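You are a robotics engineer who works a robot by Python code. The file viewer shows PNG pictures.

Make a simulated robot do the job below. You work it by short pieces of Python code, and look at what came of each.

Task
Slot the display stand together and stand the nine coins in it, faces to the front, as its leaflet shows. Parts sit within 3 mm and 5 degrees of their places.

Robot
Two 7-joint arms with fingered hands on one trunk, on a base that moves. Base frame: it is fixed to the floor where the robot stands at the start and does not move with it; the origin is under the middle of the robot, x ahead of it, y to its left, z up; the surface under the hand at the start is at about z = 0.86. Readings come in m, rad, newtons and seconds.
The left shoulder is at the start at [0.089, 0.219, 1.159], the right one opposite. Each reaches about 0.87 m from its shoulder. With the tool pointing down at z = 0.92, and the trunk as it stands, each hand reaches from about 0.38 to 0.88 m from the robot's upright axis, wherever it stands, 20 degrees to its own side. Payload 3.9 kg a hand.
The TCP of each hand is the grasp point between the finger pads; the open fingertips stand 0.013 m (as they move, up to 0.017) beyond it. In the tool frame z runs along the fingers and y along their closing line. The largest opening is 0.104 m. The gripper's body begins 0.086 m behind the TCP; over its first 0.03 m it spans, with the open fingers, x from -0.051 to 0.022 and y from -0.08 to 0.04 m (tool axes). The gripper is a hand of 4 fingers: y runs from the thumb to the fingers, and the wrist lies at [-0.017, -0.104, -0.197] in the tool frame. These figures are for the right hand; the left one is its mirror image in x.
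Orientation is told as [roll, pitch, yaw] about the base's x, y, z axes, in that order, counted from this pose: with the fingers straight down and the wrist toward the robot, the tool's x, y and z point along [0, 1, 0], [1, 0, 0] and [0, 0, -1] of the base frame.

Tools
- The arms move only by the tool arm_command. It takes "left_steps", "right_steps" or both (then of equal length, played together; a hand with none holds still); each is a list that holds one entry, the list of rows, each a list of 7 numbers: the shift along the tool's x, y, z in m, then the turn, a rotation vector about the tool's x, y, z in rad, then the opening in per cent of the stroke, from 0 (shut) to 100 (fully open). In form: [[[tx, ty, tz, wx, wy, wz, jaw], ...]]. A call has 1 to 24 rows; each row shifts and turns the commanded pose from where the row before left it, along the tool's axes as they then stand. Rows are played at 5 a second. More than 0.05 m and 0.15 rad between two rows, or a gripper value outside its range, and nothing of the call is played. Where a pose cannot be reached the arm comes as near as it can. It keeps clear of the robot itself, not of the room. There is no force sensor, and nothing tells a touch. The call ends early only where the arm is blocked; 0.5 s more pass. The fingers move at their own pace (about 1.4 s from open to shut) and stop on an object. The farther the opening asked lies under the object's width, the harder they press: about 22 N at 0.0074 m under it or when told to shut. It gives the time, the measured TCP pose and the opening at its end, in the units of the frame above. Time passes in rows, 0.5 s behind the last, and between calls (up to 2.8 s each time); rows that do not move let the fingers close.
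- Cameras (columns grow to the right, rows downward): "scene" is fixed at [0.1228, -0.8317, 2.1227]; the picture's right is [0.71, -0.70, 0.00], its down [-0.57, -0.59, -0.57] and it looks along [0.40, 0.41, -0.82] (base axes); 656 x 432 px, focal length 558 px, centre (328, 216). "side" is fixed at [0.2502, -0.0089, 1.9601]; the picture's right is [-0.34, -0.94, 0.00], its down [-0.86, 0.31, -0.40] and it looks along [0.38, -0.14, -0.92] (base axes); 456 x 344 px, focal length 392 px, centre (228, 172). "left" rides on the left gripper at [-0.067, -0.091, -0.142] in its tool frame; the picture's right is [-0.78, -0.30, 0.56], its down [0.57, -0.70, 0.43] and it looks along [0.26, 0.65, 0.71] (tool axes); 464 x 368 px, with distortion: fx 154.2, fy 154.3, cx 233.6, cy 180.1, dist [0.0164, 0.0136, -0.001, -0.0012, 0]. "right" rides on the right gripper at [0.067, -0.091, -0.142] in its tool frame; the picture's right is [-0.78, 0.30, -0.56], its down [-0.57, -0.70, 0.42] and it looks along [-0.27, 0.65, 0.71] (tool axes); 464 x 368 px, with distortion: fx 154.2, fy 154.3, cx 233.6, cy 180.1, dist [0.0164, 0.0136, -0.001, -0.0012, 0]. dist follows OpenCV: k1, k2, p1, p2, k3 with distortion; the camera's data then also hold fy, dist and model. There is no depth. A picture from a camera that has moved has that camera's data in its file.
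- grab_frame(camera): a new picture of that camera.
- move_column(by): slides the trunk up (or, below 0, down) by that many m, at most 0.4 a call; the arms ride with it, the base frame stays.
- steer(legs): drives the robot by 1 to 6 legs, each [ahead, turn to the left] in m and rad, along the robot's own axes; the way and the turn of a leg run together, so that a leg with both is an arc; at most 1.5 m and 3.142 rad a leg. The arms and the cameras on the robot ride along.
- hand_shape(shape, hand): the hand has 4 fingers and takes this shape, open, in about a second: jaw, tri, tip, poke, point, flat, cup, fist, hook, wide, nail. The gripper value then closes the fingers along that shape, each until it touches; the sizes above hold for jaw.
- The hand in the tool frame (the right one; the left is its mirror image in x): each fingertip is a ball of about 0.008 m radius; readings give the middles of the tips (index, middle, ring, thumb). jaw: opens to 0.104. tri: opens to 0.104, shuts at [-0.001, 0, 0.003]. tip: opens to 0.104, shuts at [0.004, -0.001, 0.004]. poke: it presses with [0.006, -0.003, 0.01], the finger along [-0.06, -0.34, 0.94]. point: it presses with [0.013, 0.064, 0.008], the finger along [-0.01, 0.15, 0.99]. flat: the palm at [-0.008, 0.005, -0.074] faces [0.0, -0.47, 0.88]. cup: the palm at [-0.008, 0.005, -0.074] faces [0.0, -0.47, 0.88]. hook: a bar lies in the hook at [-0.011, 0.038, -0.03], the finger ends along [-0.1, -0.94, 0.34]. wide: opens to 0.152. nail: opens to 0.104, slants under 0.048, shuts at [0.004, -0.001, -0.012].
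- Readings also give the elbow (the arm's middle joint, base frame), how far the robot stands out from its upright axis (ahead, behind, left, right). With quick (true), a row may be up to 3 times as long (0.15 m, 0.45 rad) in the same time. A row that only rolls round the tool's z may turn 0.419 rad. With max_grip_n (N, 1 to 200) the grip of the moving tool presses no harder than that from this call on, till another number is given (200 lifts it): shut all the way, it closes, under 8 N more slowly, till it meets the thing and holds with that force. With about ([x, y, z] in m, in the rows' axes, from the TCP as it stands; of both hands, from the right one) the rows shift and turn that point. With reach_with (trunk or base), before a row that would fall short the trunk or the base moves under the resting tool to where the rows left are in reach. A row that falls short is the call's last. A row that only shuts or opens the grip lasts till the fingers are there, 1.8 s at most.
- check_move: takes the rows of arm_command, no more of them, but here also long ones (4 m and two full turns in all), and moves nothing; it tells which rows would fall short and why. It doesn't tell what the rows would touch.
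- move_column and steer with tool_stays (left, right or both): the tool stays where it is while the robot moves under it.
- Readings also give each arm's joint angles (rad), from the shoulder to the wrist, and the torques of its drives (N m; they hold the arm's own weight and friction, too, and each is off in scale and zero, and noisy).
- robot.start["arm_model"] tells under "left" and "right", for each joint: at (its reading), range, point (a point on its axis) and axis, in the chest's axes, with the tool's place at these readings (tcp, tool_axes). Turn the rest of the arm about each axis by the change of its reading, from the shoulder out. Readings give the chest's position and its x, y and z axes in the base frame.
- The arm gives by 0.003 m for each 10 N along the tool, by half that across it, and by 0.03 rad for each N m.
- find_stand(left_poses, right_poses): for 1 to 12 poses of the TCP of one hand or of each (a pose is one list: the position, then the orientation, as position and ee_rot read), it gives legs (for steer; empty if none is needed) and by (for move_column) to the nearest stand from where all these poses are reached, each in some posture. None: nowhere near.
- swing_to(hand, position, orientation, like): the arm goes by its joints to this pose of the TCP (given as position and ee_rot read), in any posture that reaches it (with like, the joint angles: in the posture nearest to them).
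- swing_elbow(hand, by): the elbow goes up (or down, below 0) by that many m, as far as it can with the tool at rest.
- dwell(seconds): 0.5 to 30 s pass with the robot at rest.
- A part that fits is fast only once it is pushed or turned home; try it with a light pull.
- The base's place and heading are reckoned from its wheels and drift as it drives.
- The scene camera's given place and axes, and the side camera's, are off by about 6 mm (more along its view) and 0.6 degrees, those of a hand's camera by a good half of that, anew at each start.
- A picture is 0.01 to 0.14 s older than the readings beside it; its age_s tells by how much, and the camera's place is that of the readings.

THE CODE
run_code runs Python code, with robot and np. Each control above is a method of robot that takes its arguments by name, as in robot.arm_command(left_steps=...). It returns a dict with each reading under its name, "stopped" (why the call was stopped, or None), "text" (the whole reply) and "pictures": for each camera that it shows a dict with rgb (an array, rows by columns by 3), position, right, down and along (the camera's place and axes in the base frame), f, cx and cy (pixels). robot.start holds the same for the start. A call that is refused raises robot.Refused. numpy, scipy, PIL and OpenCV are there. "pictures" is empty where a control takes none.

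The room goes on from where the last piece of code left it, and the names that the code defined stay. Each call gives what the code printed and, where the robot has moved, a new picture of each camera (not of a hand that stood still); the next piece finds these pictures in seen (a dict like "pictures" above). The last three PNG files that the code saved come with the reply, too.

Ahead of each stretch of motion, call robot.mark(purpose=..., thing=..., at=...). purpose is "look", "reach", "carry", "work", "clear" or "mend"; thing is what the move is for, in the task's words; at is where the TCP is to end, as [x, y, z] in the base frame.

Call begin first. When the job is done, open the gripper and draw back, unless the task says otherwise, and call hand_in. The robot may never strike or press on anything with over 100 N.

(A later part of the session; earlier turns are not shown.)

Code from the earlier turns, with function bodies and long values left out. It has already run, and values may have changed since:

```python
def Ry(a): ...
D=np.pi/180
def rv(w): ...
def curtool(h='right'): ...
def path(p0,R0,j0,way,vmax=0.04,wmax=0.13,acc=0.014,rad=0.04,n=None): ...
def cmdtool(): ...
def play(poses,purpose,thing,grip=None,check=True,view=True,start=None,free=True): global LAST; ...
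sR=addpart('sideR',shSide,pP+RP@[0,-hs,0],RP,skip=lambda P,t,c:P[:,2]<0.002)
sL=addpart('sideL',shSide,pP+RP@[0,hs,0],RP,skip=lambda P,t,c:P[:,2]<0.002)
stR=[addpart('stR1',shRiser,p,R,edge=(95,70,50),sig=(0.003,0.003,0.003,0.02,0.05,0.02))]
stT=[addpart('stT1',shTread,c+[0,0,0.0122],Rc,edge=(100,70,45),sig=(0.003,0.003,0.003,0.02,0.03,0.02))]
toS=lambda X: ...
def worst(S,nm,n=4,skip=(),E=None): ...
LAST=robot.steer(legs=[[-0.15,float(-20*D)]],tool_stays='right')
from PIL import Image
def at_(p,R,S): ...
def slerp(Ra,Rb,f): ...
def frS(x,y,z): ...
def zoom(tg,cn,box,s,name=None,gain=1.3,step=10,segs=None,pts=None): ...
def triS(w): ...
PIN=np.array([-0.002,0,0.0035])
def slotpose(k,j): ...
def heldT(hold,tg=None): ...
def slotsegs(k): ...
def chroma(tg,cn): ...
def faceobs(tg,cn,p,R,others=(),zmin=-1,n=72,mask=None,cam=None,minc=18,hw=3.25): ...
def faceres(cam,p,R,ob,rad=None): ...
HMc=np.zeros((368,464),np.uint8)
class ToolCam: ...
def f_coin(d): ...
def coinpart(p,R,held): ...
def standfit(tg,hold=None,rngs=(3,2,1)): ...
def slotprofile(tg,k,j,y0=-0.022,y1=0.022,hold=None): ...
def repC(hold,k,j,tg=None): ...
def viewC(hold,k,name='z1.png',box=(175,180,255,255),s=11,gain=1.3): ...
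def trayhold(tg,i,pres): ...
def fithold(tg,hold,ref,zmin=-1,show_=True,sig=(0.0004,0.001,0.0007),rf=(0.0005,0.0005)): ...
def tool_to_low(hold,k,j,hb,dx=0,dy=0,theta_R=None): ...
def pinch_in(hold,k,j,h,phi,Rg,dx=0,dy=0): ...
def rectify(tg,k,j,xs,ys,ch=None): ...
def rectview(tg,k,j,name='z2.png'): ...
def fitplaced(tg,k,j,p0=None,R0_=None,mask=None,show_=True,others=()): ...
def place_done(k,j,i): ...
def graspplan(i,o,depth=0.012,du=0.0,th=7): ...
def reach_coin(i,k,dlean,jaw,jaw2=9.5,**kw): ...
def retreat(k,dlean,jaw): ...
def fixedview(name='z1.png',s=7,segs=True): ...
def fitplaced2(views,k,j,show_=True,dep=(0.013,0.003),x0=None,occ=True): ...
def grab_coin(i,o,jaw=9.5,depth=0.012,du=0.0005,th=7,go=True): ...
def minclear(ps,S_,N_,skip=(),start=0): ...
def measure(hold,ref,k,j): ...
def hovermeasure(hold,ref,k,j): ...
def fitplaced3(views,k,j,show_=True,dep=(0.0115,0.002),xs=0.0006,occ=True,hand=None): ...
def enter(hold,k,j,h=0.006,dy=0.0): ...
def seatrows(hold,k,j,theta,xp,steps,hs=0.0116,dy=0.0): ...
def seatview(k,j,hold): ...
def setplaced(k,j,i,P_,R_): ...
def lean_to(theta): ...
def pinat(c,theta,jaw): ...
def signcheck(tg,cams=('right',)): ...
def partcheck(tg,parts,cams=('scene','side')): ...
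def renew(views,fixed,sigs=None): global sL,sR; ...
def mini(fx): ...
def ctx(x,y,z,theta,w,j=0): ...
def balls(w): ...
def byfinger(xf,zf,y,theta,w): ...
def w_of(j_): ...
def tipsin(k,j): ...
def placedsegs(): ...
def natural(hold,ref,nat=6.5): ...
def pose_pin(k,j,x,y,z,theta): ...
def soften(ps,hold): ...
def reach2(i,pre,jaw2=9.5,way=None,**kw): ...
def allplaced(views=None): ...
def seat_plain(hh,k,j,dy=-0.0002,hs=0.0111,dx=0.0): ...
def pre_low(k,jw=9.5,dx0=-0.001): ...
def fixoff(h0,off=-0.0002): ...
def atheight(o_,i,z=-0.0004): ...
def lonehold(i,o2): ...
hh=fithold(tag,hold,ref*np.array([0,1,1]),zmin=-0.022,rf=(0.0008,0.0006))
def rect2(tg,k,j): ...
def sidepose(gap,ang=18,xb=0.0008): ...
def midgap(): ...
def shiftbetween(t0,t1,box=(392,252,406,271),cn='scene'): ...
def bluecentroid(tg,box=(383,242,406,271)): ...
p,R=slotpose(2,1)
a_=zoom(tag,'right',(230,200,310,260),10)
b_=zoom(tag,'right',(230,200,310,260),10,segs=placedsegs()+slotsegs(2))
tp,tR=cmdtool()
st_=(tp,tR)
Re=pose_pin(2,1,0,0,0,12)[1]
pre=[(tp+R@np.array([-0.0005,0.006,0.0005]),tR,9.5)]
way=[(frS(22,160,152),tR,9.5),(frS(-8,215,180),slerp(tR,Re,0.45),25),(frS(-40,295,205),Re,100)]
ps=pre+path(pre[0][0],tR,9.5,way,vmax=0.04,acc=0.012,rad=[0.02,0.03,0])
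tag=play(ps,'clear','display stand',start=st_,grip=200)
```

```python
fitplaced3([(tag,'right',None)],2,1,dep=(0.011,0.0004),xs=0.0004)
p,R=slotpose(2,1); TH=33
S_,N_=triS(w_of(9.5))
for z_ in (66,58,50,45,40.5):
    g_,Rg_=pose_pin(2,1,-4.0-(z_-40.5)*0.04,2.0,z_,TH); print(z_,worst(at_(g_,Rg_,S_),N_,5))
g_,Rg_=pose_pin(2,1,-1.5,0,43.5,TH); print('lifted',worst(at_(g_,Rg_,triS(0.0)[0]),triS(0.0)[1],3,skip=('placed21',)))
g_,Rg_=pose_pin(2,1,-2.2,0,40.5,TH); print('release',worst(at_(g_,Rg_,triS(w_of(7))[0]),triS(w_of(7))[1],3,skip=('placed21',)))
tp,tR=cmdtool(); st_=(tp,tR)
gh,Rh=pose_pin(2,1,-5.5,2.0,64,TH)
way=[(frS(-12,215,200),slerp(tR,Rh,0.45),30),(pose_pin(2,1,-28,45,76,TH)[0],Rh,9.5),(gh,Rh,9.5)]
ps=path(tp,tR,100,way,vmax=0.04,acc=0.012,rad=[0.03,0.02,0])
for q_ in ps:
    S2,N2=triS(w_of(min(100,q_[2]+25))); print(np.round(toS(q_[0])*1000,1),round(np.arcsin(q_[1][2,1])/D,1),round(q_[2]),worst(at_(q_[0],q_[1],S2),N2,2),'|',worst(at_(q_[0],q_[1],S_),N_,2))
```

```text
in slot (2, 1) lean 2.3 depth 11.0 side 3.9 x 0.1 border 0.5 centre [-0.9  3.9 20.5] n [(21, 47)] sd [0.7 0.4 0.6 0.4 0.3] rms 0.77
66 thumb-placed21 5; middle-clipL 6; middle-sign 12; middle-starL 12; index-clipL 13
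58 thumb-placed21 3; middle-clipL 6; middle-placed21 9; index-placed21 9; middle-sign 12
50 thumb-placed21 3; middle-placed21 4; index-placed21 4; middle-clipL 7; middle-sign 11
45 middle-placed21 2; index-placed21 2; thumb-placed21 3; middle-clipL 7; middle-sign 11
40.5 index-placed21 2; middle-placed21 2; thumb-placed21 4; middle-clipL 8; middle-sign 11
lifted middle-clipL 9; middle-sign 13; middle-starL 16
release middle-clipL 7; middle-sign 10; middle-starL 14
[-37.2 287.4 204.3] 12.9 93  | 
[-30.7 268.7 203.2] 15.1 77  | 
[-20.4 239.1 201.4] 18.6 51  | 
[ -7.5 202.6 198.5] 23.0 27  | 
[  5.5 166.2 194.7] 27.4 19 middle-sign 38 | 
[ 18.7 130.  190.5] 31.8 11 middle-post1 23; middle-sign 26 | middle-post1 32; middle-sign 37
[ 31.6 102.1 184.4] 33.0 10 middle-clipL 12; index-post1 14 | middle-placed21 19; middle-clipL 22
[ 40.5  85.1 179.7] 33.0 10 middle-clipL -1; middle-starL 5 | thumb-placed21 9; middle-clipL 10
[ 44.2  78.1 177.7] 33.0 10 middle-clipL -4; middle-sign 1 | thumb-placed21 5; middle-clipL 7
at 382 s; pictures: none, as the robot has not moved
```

```python
ps=[(q_[0],q_[1],j_) for q_,j_ in zip(ps,[80,60,42,25,12,9.5,9.5,9.5,9.5])]
tag=play(ps,'mend','blue coin',start=st_)
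standfit(tag,None)
tp,tR=curtool(); print('pin',np.round(R.T@(tp+tR@PIN-p)*1000,1),tipsin(2,1),worst(at_(tp,tR,S_),N_,4))
Pq,Rq=fitplaced3([(tag,'right',HMc)],2,1,dep=(0.011,0.0004),xs=0.0004)
a_=zoom(tag,'right',(175,180,265,270),10); b_=zoom(tag,'right',(175,180,265,270),10,segs=placedsegs()+slotsegs(2))
Image.fromarray(np.hstack([a_,b_])).save('z2.png'); rectview(tag,2,1,name='z1.png')
```

```text
t 384.0 stopped None pos [0.703, -0.4589, 1.0559] rpy [ -0.1 -32.7  -9.1] w 0.0121 
 q [0.023, 0.771, 0.106, 1.99, 0.208, -0.894, 0.621] elbow [0.1937, -0.484, 1.0168] chest z 1.2235 
 tau [8.94, 6.65, 7.95, 6.61, -1.62, 0.66, 0.07] 
 tips [[0.0081, 0.0108, 0.0022], [-0.0113, 0.0116, 0.0027], [-0.0306, -0.0065, -0.0535], [0.0001, -0.0114, 0.0018]]
["right joints allow a turn about the tool's z of: [3.491, -3.84]"]
v167 9 rows; off goal mm [2.22 2.11 0.62] deg [0.01 0.22 0.67]
d_v167right [-1.19 -1.74 -0.97  4.63  0.05 -1.41] sd [0.04 0.08 0.1  0.94 0.52 0.25]
pin [-6.2  2.5 63.6] [[2.1, 12.7, 70.5], [3.2, -6.7, 70.6], [-16.8, 4.5, 58.9]] thumb-placed21 5; middle-clipL 7; middle-placed21 13; middle-sign 13
in slot (2, 1) lean 4.3 depth 11.1 side 2.0 x 0.1 border 0.6 centre [-1.9  2.  20.4] n [(10, 33)] sd [0.8 0.4 0.3 0.4 0.2] rms 0.39
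at 384 s; pictures: scene, right, side, z2.png, z1.png
```

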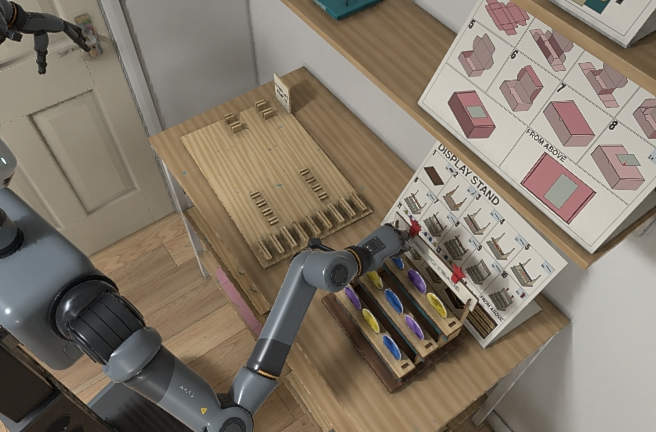

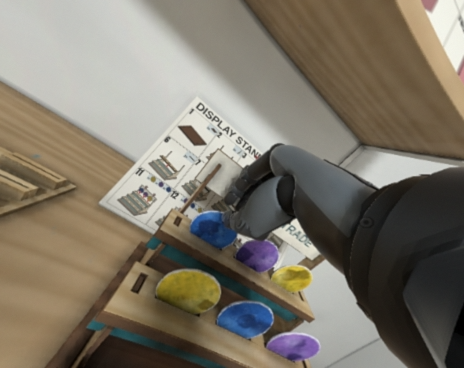

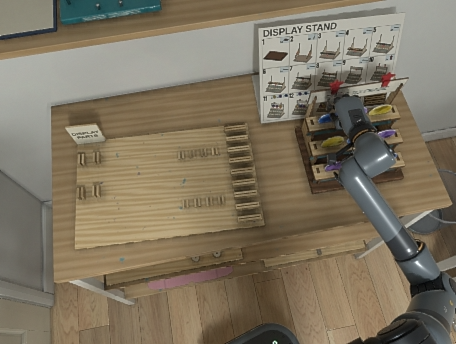

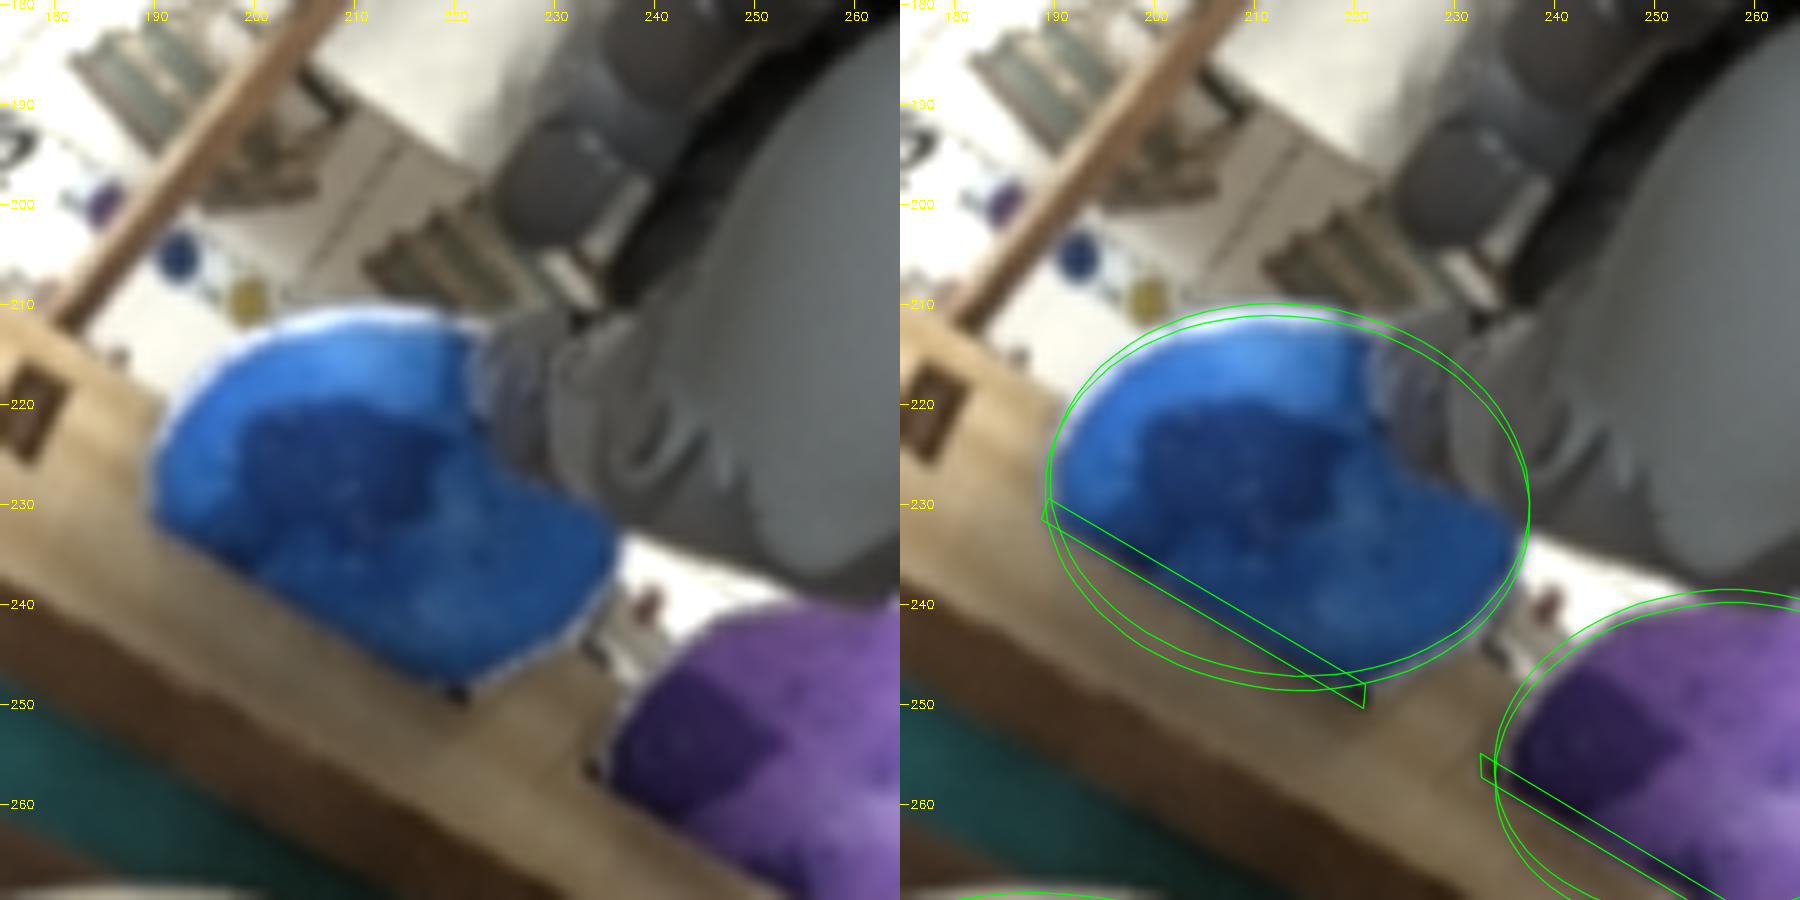

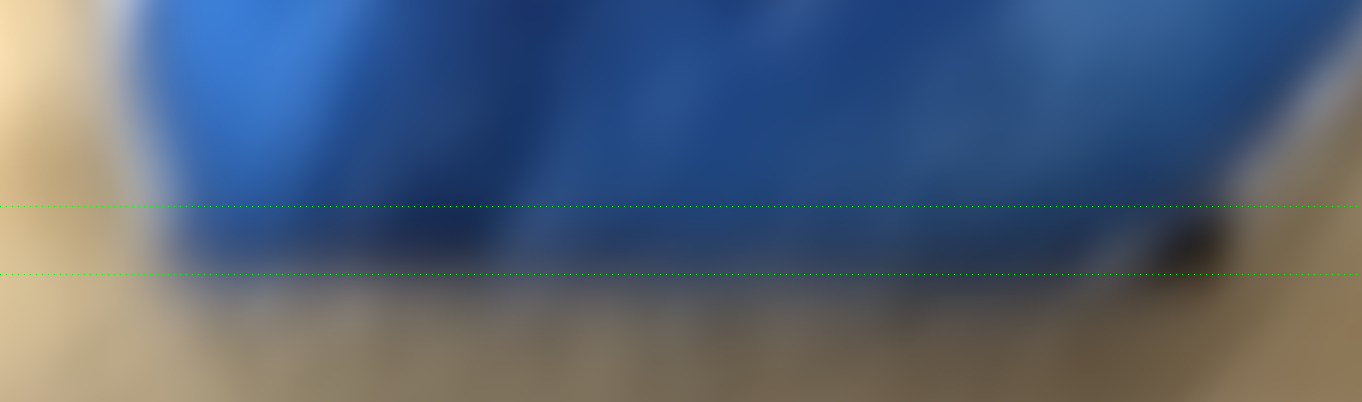

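```python
tp,tR=curtool()
ps=[]
for x_,z_,j_ in ((-5.4,59,13),(-4.4,51,13),(-3.7,44,13),(-3.1,40.5,13),(-3.1,40.5,0)):
    ps.append((p+R@np.array([x_,2.0,z_])/1000-tR@PIN,tR,j_))
    print(worst(at_(ps[-1][0],tR,triS(w_of(13))[0]),triS(w_of(13))[1],4))
tag=play(ps,'mend','blue coin',grip=5)
Pq,Rq=seatview(2,1,hh); tagA=tag
```

```text
middle-clipL 5; thumb-placed21 5; middle-sign 10; middle-placed21 11
thumb-placed21 5; middle-clipL 5; index-placed21 6; middle-placed21 6
index-placed21 4; middle-placed21 5; thumb-placed21 5; middle-clipL 5
thumb-placed21 4; middle-clipL 5; index-placed21 5; middle-placed21 5
thumb-placed21 4; middle-clipL 5; index-placed21 5; middle-placed21 5
t 386.2 stopped None pos [0.7056, -0.4601, 1.031] rpy [ -0.1 -32.7  -9.1] w 0.0016 
 q [0.01, 0.737, 0.086, 1.95, 0.166, -0.84, 0.621] elbow [0.1903, -0.4771, 1.0119] chest z 1.2235 
 tau [8.71, 7.11, 7.86, 7.26, -1.39, 0.64, 0.06] 
 tips [[0.007, 0.0081, 0.0037], [-0.0108, 0.007, 0.0038], [-0.0306, -0.0072, -0.0551], [0.0004, -0.0088, 0.0019]]
["right joints allow a turn about the tool's z of: [3.491, -0.698]"]
v168 5 rows; off goal mm [2.52 0.67 0.18] deg [ 0.09 -0.16  0.06]
d_v168right [-0.5  -1.36 -0.78  1.54 -1.01 -2.6 ] sd [0.03 0.05 0.1  0.87 0.46 0.23]
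pinch in slot frame [-2.84  1.81 39.75]
in slot (2, 1) lean 3.0 depth 11.0 side 1.7 x 0.2 border 0.4 centre [-1.2  1.7 20.5] n [(15, 22)] sd [1.2 0.6 0.3 0.6 0.2] rms 0.42
tips across the slot [[4.0, 10.9, 44.0], [3.3, -6.9, 43.3], [-11.1, 4.1, 36.3]]
at 386 s; pictures: scene, right, side, z1.png, z2.png
```

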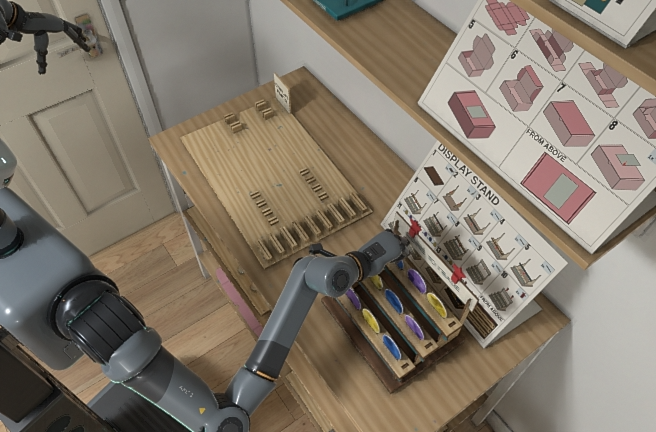

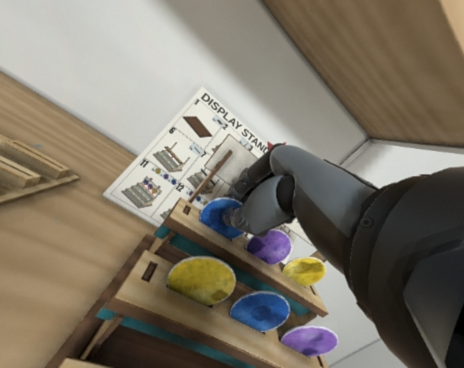

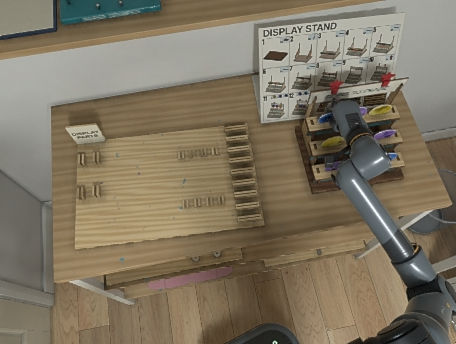

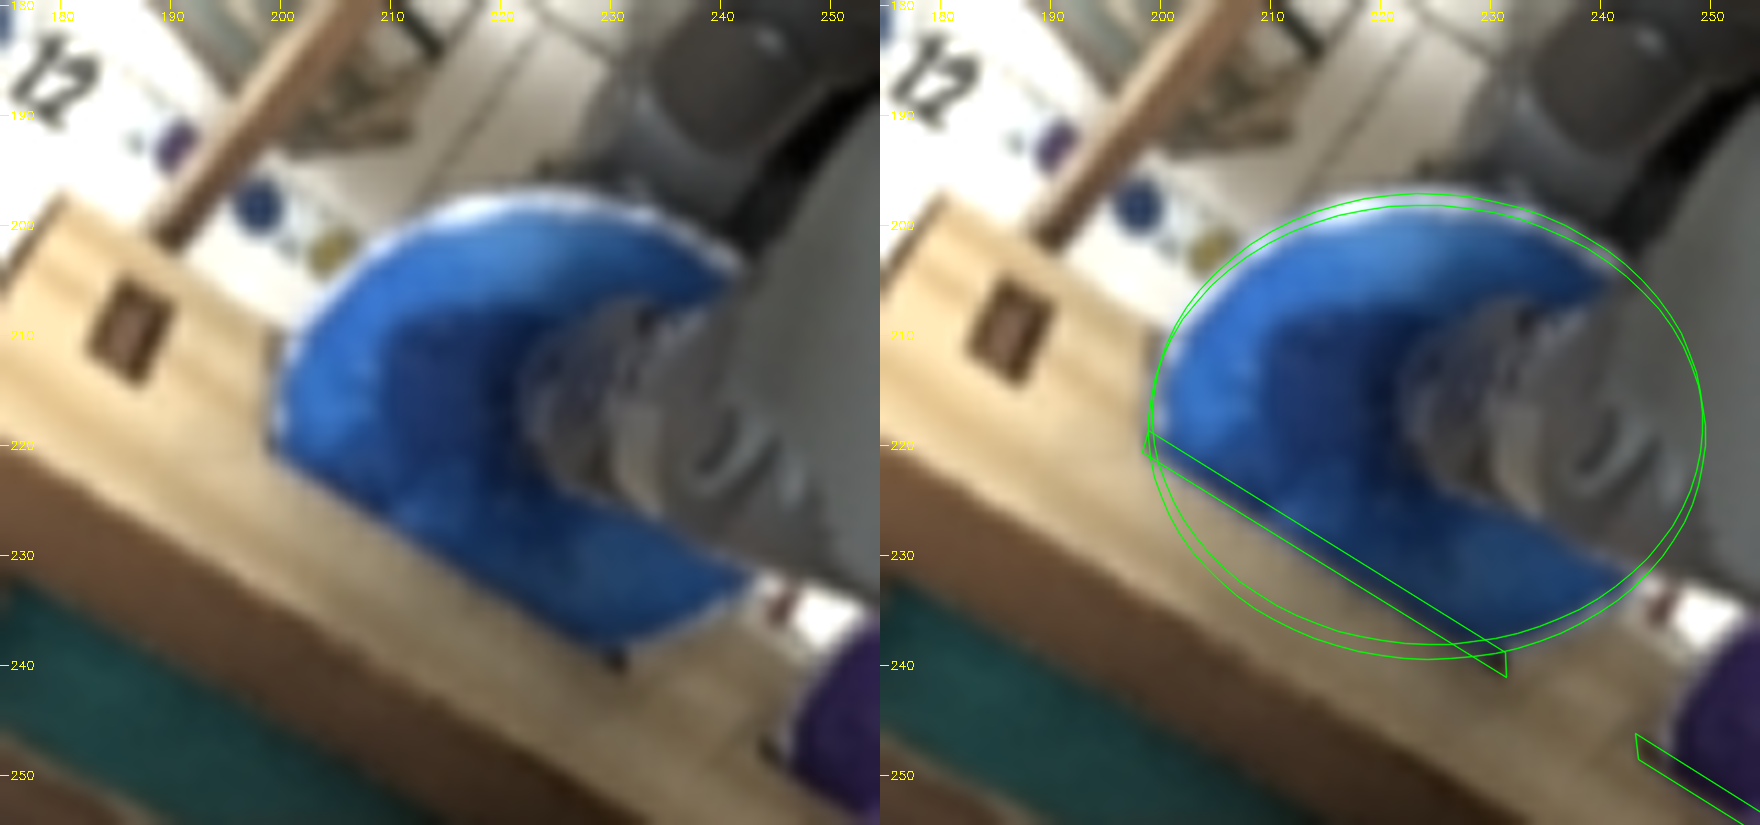

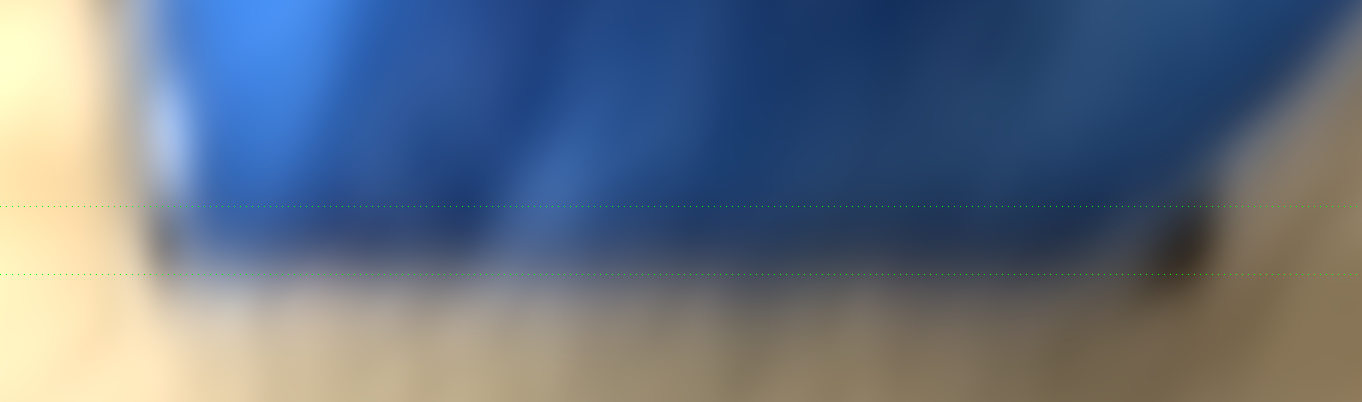

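```python
tp,tR=curtool()
ps=[(tp+R@np.array(d_)/1000,tR,0) for d_ in ([1.0,-0.8,2.0],[1.2,-2.3,3.6],[1.2,-2.3,1.6],[1.2,-2.3,0.1])]
tag=play(ps,'mend','blue coin')
Pq,Rq=seatview(2,1,hh)
Image.fromarray(np.hstack([zoom(t_,'right',(190,190,250,245),15) for t_ in (tagA,tag)])).save('z3.png')
```

```text
t 387.4 stopped None pos [0.7074, -0.4616, 1.0319] rpy [ -0.1 -32.7  -9.1] w 0.002 
 q [0.012, 0.74, 0.089, 1.944, 0.175, -0.838, 0.618] elbow [0.1908, -0.4781, 1.0144] chest z 1.2235 
 tau [8.82, 6.69, 7.84, 7.31, -1.62, 0.71, 0.11] 
 tips [[0.0076, 0.0074, 0.0041], [-0.0108, 0.007, 0.0038], [-0.0302, -0.005, -0.0633], [0.0004, -0.0088, 0.0019]]
["right joints allow a turn about the tool's z of: [3.491, -0.698]"]
v169 4 rows; off goal mm [2.51 2.09 1.76] deg [ 0.05 -0.17  0.18]
d_v169right [-1.21 -1.55 -1.05  3.68 -1.23 -0.99] sd [0.03 0.06 0.1  0.92 0.48 0.24]
pinch in slot frame [-1.95 -0.   40.81]
in slot (2, 1) lean -0.3 depth 11.0 side 0.1 x 0.2 border 0.4 centre [ 0.3  0.1 20.6] n [(14, 23)] sd [1.4 0.6 0.3 0.6 0.2] rms 0.33
tips across the slot [[4.5, 9.7, 44.3], [4.2, -8.7, 44.3], [-10.2, 2.3, 37.4]]
at 387 s; pictures: scene, side, z1.png, z2.png, z3.png
```

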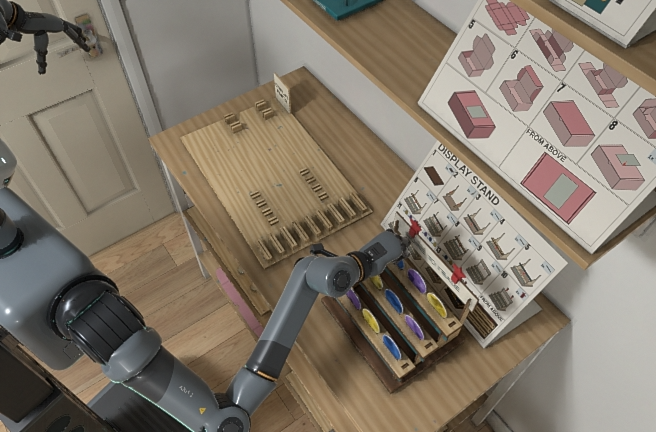

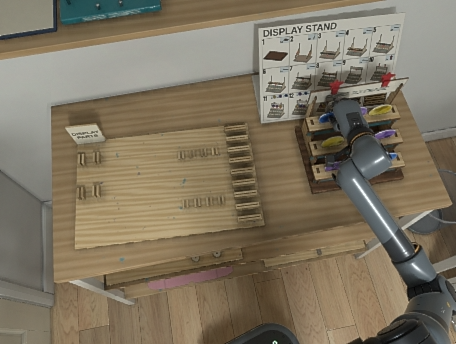

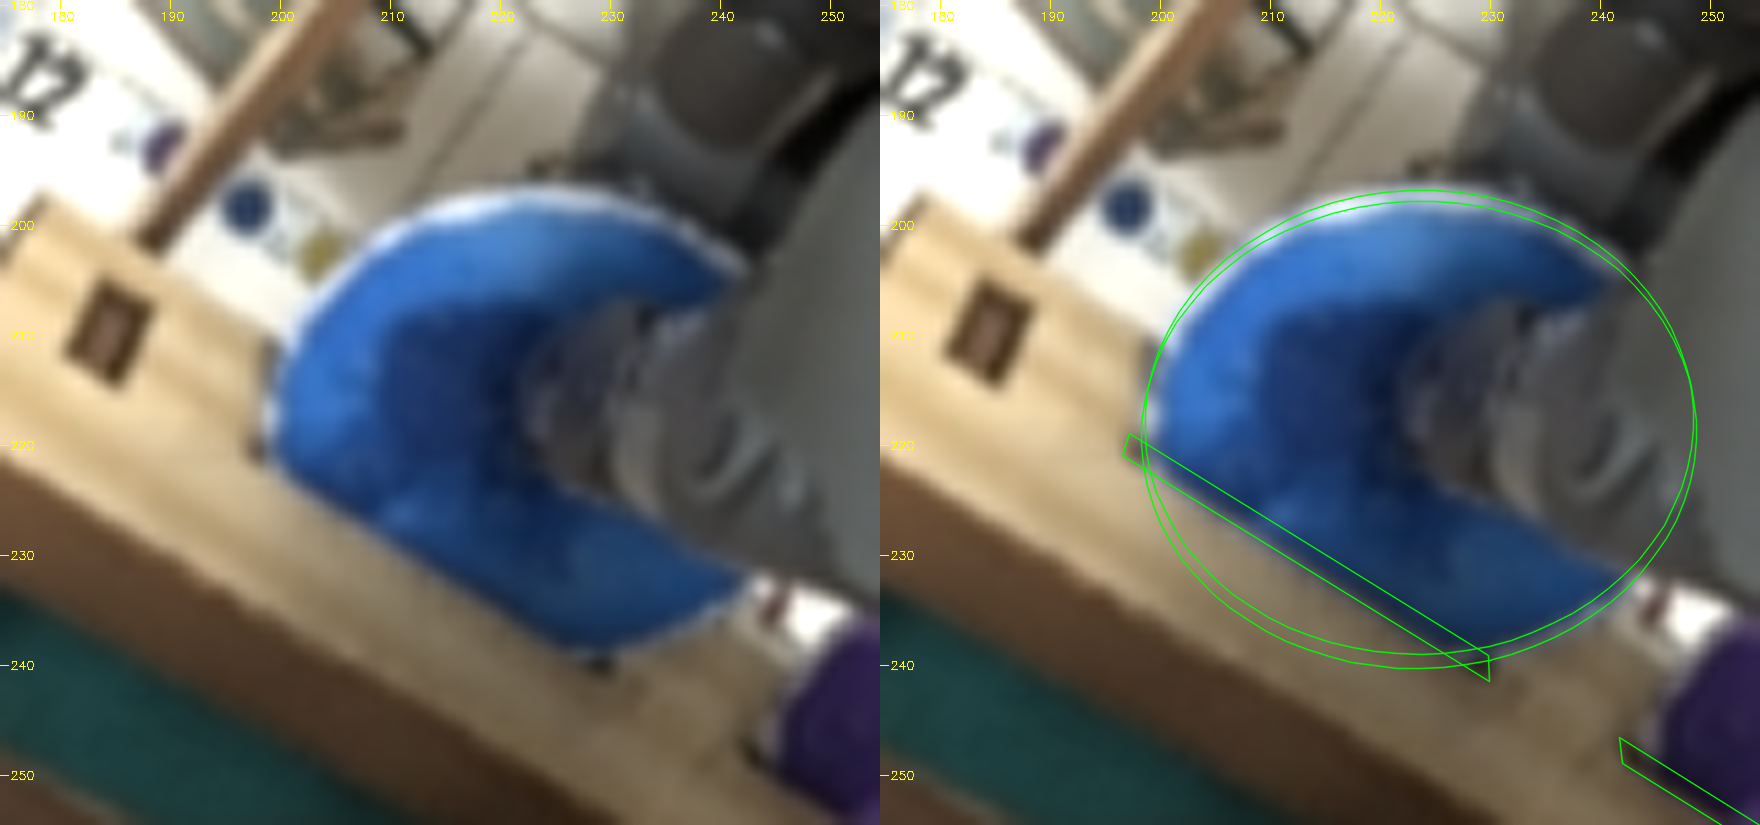

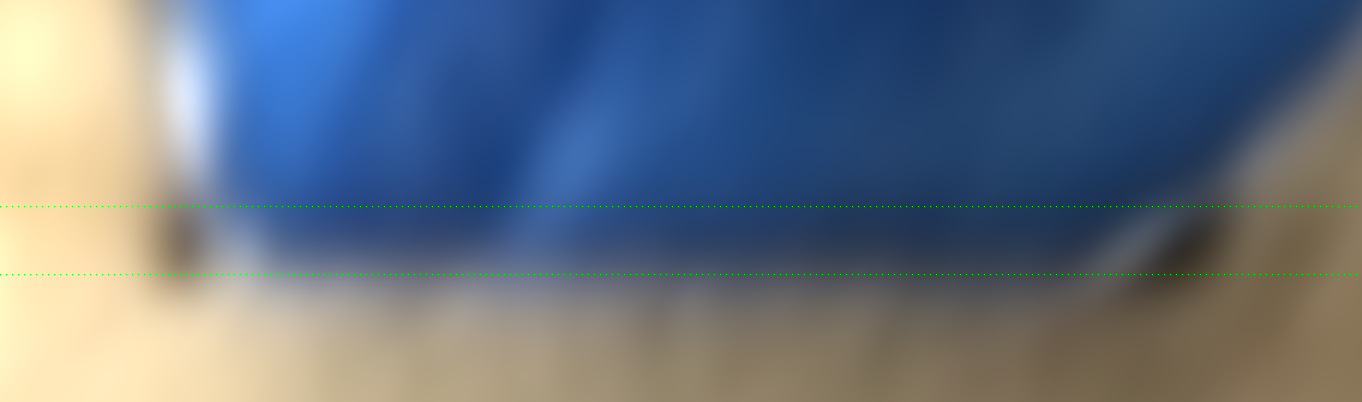

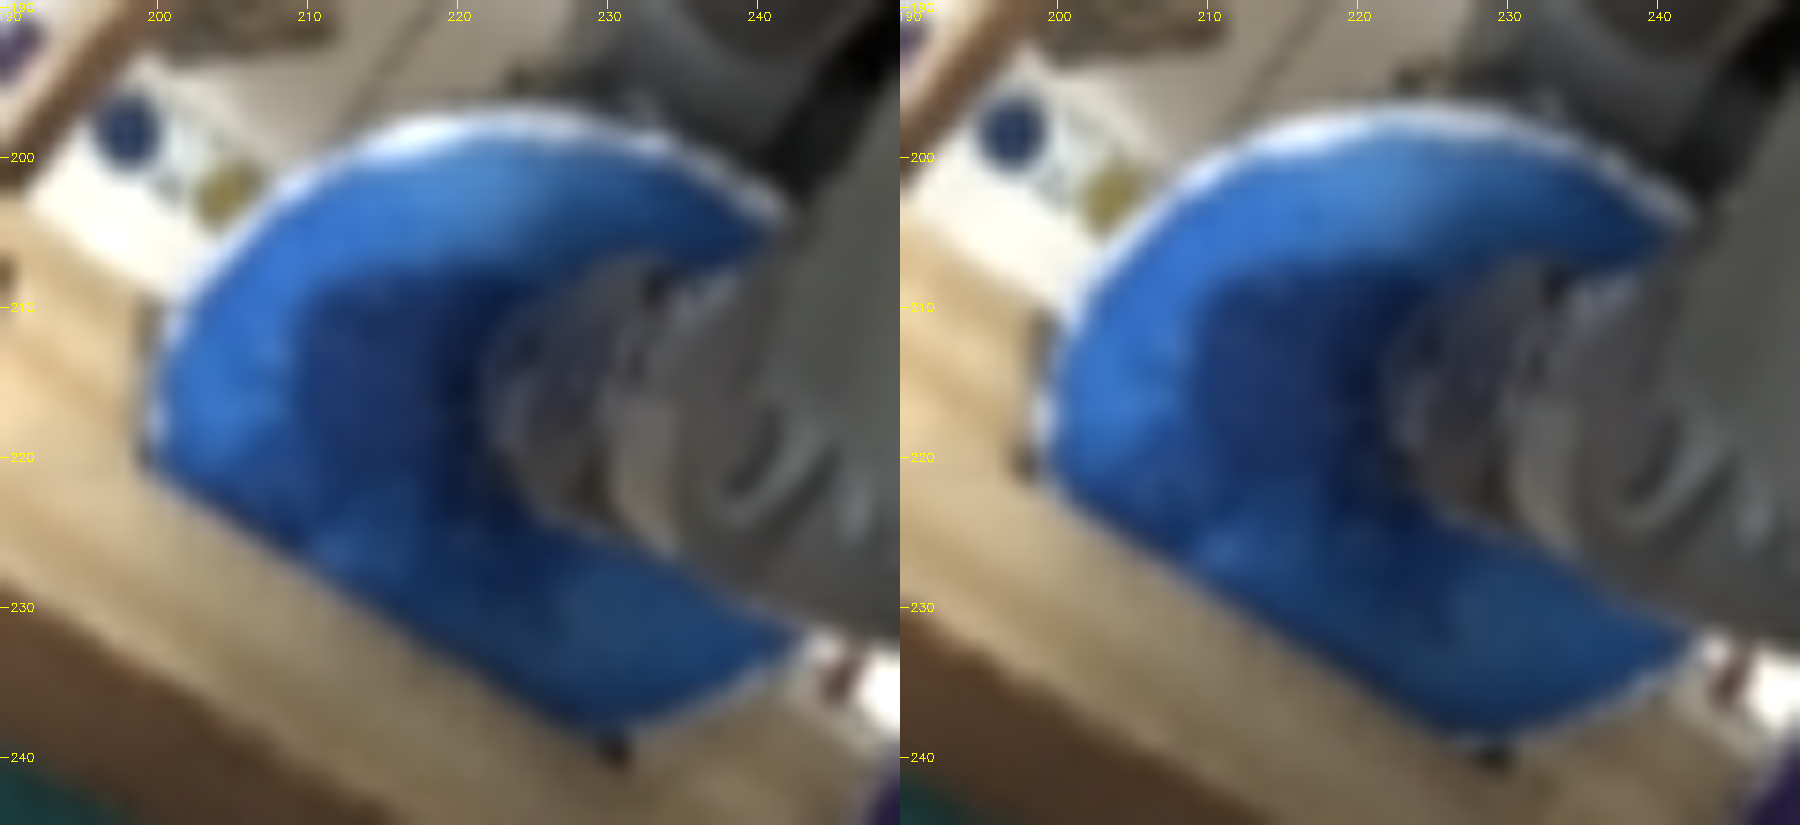

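```python
tp,tR=curtool(); tagB=tag
cc=p+R@np.array([-0.001,0,0.0212])
ps=[]
for an,dy,dz in ((1.0,-0.6,0.8),(1.8,-1.0,0.6),(1.8,-1.0,-0.7)):
    Q=rv(-R[:,0]*an*D)
    ps.append((cc+Q@(tp-cc)+R@np.array([0,dy,dz])/1000,Q@tR,0))
bot=p+R@np.array([0,0,-0.0105]); bt=tR.T@(bot-tp)
print('bottom moves',np.round(R.T@(ps[-1][0]+ps[-1][1]@bt-bot)*1000,2),'pinch moves',np.round(R.T@(ps[-1][0]+ps[-1][1]@PIN-tp-tR@PIN)*1000,2))
print(worst(at_(ps[-1][0],ps[-1][1],triS(w_of(7))[0]),triS(w_of(7))[1],3,skip=('placed21',)))
assert (R.T@(ps[-1][0]+ps[-1][1]@bt-bot))[1]<-0.0015
tag=play(ps,'mend','blue coin')
Pq,Rq=seatview(2,1,hh)
Image.fromarray(np.hstack([zoom(t_,'right',(190,190,250,245),15) for t_ in (tagB,tag)])).save('z3.png')
```

```text
bottom moves [ 0.   -2.   -0.68] pinch moves [ 0.   -0.38 -0.71]
middle-clipL 6; middle-sign 10; middle-starL 14
t 388.3 stopped None pos [0.7062, -0.4638, 1.0318] rpy [ -2.  -32.6  -8.1] w 0.0021 
 q [0.016, 0.747, 0.079, 1.943, 0.161, -0.845, 0.611] elbow [0.1898, -0.4779, 1.0138] chest z 1.2235 
 tau [9.78, 6.84, 7.7, 6.67, -1.39, 0.68, -0.01] 
 tips [[0.0072, 0.0077, 0.0026], [-0.0108, 0.007, 0.0038], [-0.0302, -0.005, -0.0633], [0.0004, -0.0088, 0.0019]]
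["right joints allow a turn about the tool's z of: [3.491, -0.698]"]
v170 3 rows; off goal mm [3.33 1.54 1.31] deg [0.19 0.   0.18]
d_v170right [-1.38 -2.27 -0.71  3.79 -0.25 -0.6 ] sd [0.03 0.05 0.09 0.88 0.48 0.23]
pinch in slot frame [-1.78 -0.49 39.95]
in slot (2, 1) lean 1.4 depth 10.9 side -0.3 x 0.1 border 0.4 centre [-0.5 -0.3 20.6] n [(16, 24)] sd [1.3 0.6 0.3 0.6 0.2] rms 0.36
tips across the slot [[4.1, 8.9, 44.6], [4.4, -9.1, 43.7], [-10.1, 1.7, 36.5]]
at 388 s; pictures: scene, side, z1.png, z2.png, z3.png
```

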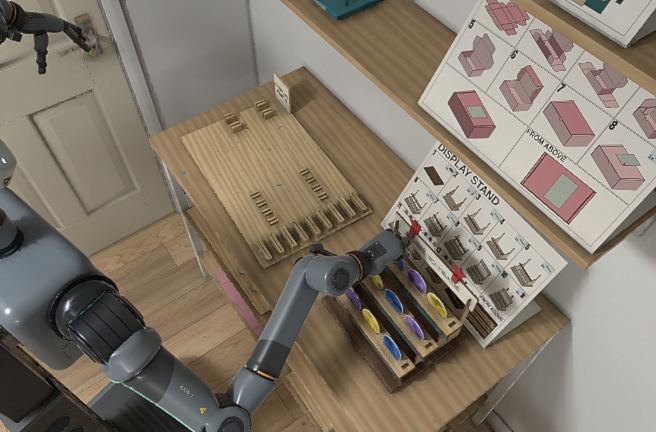

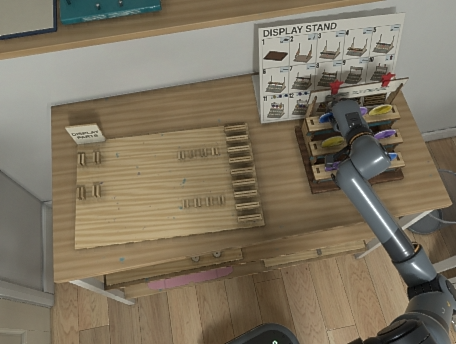

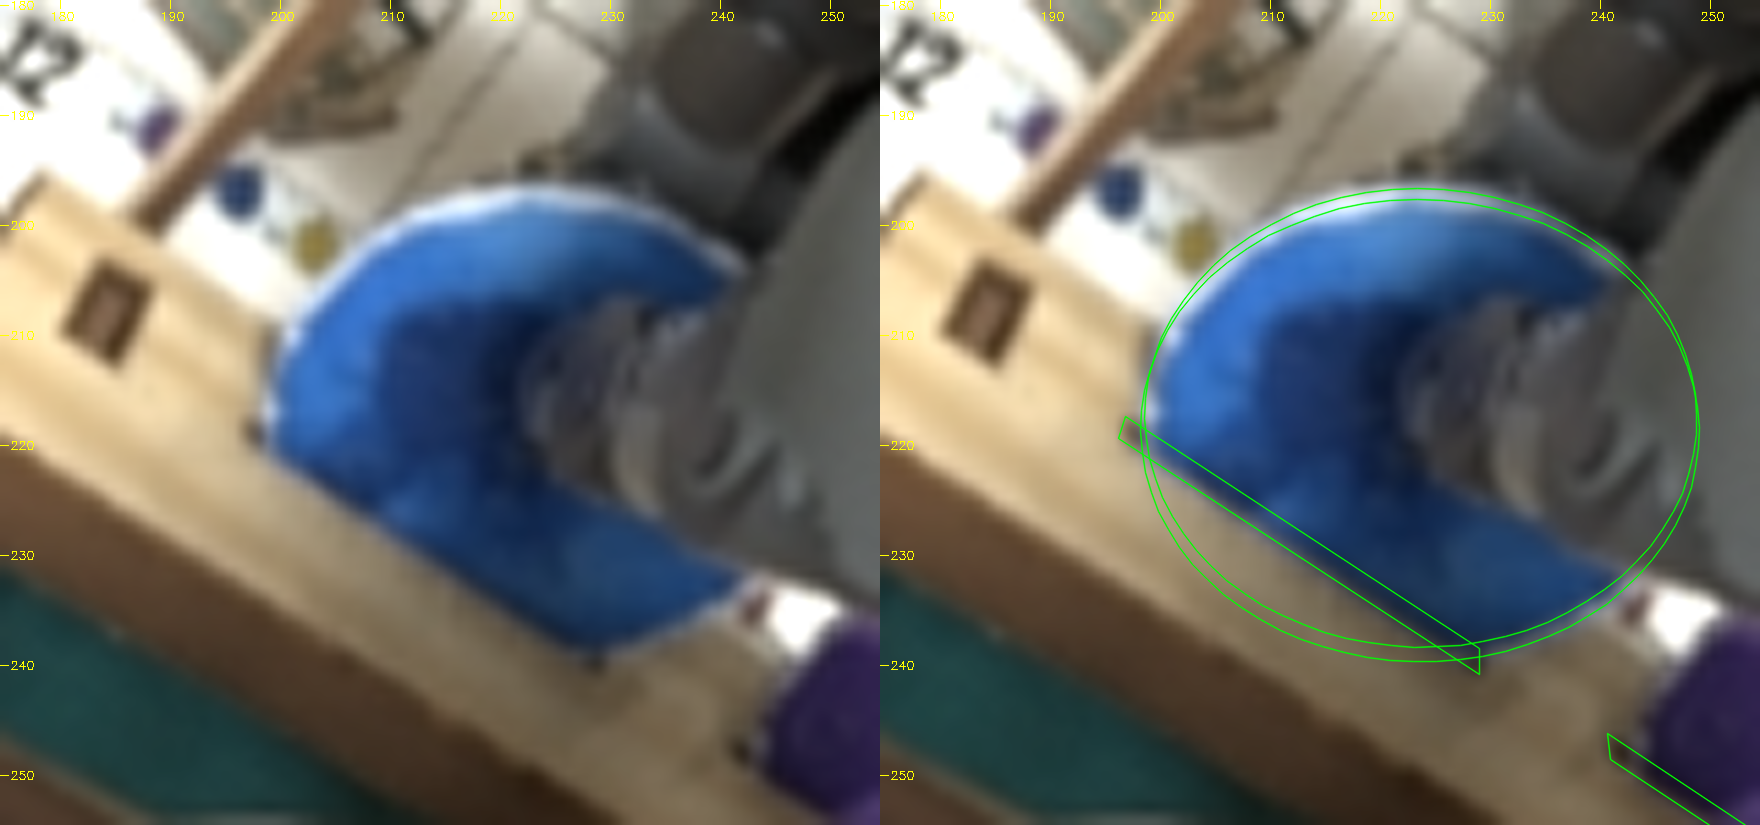

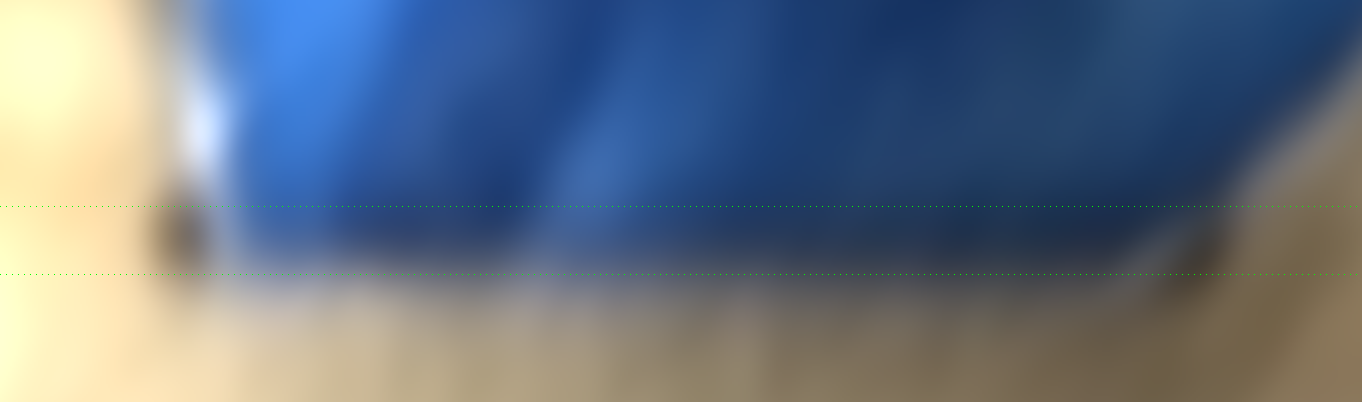

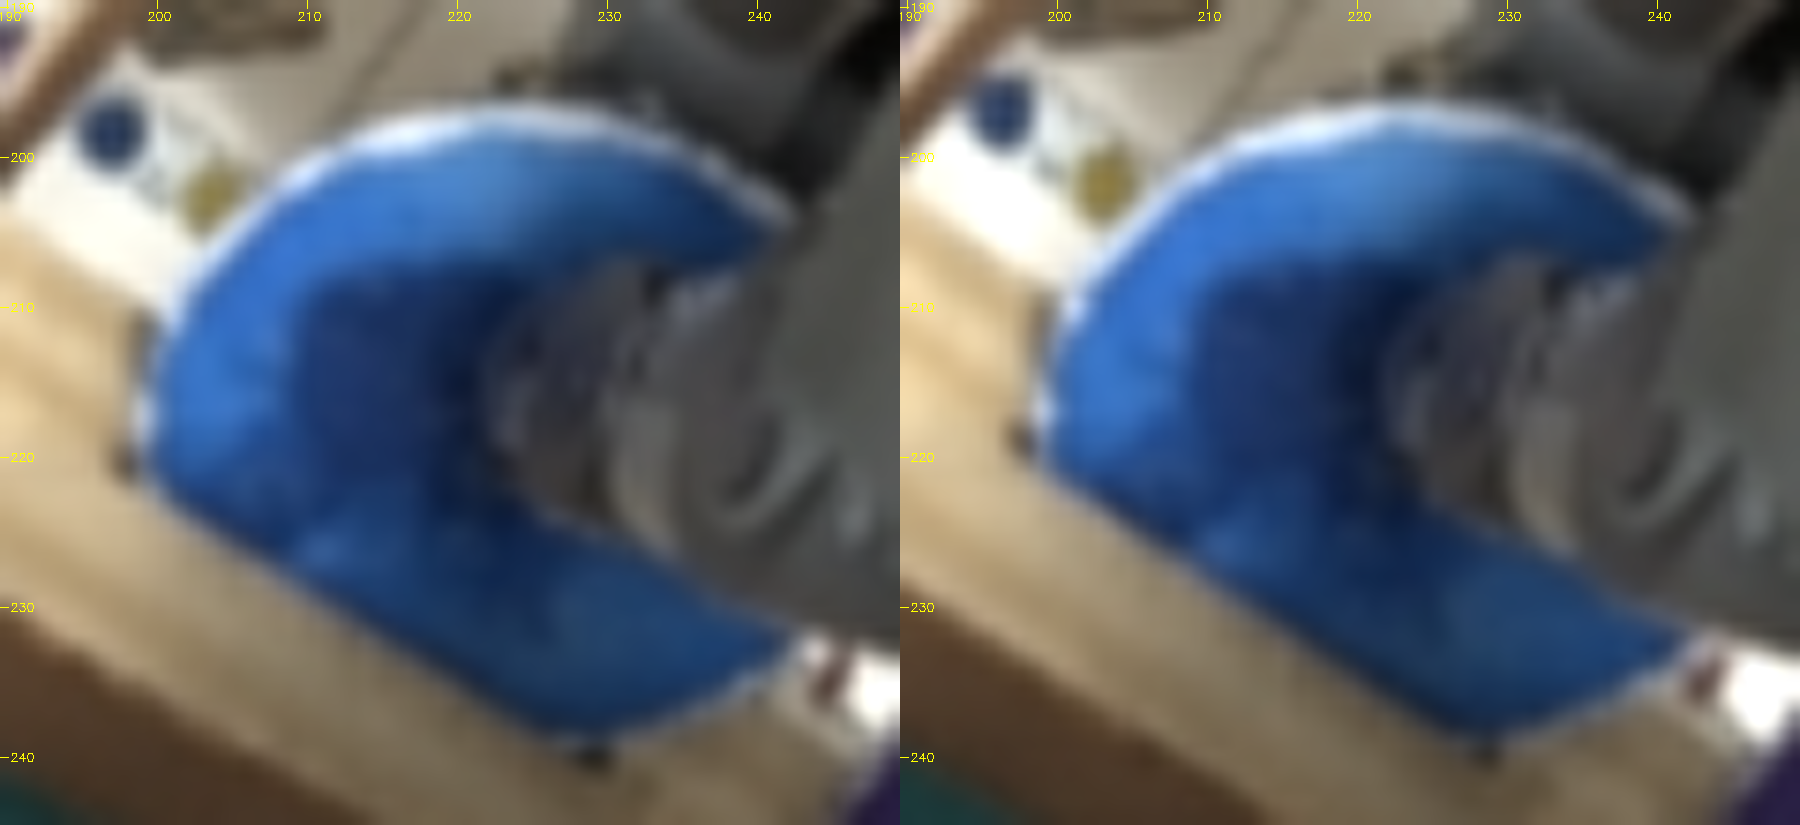

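```python
pc,Rc=cmdtool()
tag=play([(pc,Rc,8.0)],'clear','blue coin',start=(pc,Rc))
Pq,Rq=seatview(2,1,hh)
tp,tR=curtool(); print(worst(at_(tp,tR,triS(w_of(8))[0]),triS(w_of(8))[1],3,skip=('placed21',)))
for kk,jj in ((2,0),(2,-1),(1,1),(1,0)): fitplaced3([(tag,'right',HMc)],kk,jj,dep=(0.011,0.0004),xs=0.0004)
```

```text
t 389.6 stopped None pos [0.7066, -0.4639, 1.0317] rpy [ -2.  -32.6  -8.1] w 0.0091 
 q [0.016, 0.745, 0.079, 1.941, 0.159, -0.843, 0.611] elbow [0.1929, -0.4782, 1.0116] chest z 1.2235 
 tau [8.86, 6.7, 8.0, 7.21, -1.45, 0.63, 0.05] 
 tips [[0.008, 0.0126, 0.0038], [-0.011, 0.0112, 0.0036], [-0.0302, -0.0074, -0.0561], [0.0001, -0.0119, 0.0021]]
["right joints allow a turn about the tool's z of: [3.491, -0.698]"]
v171 1 rows; off goal mm [2.99 1.86 1.38] deg [0.19 0.21 0.65]
d_v171right [-1.49 -2.21 -0.68  3.63  0.03 -0.35] sd [0.03 0.05 0.09 0.88 0.47 0.23]
pinch in slot frame [-1.37 -0.7  39.78]
in slot (2, 1) lean 3.1 depth 11.0 side 0.0 x 0.1 border 0.4 centre [-1.3  0.  20.6] n [(16, 24)] sd [1.2 0.6 0.3 0.6 0.2] rms 0.35
tips across the slot [[9.3, 9.6, 46.0], [8.2, -9.4, 46.0], [-12.2, 1.2, 34.5]]
middle-clipL 5; middle-sign 9; middle-starL 13
in slot (2, 0) lean 0.3 depth 10.8 side -0.6 x -0.1 border 0.4 centre [-0.2 -0.6 20.7] n [(5, 29)] sd [1.1 0.3 0.6 0.4 0.2] rms 0.93
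in slot (2, -1) lean 5.3 depth 10.9 side 2.2 x 0.2 border 0.7 centre [-2.2  2.2 20.5] n [(9, 47)] sd [0.6 0.3 0.7 0.4 0.2] rms 0.26
in slot (1, 1) lean 0.7 depth 11.6 side 0.3 x 1.9 border 0.4 centre [ 1.6  0.3 20. ] n [(28, 47)] sd [0.6 0.5 0.3 0.7 0.1] rms 0.80
in slot (1, 0) lean -0.1 depth 11.5 side -1.0 x 0.8 border 0.4 centre [ 0.9 -1.  20.1] n [(28, 47)] sd [0.5 0.5 0.7 0.7 0.2] rms 0.73
at 390 s; pictures: scene, right, side, z1.png, z2.png
```

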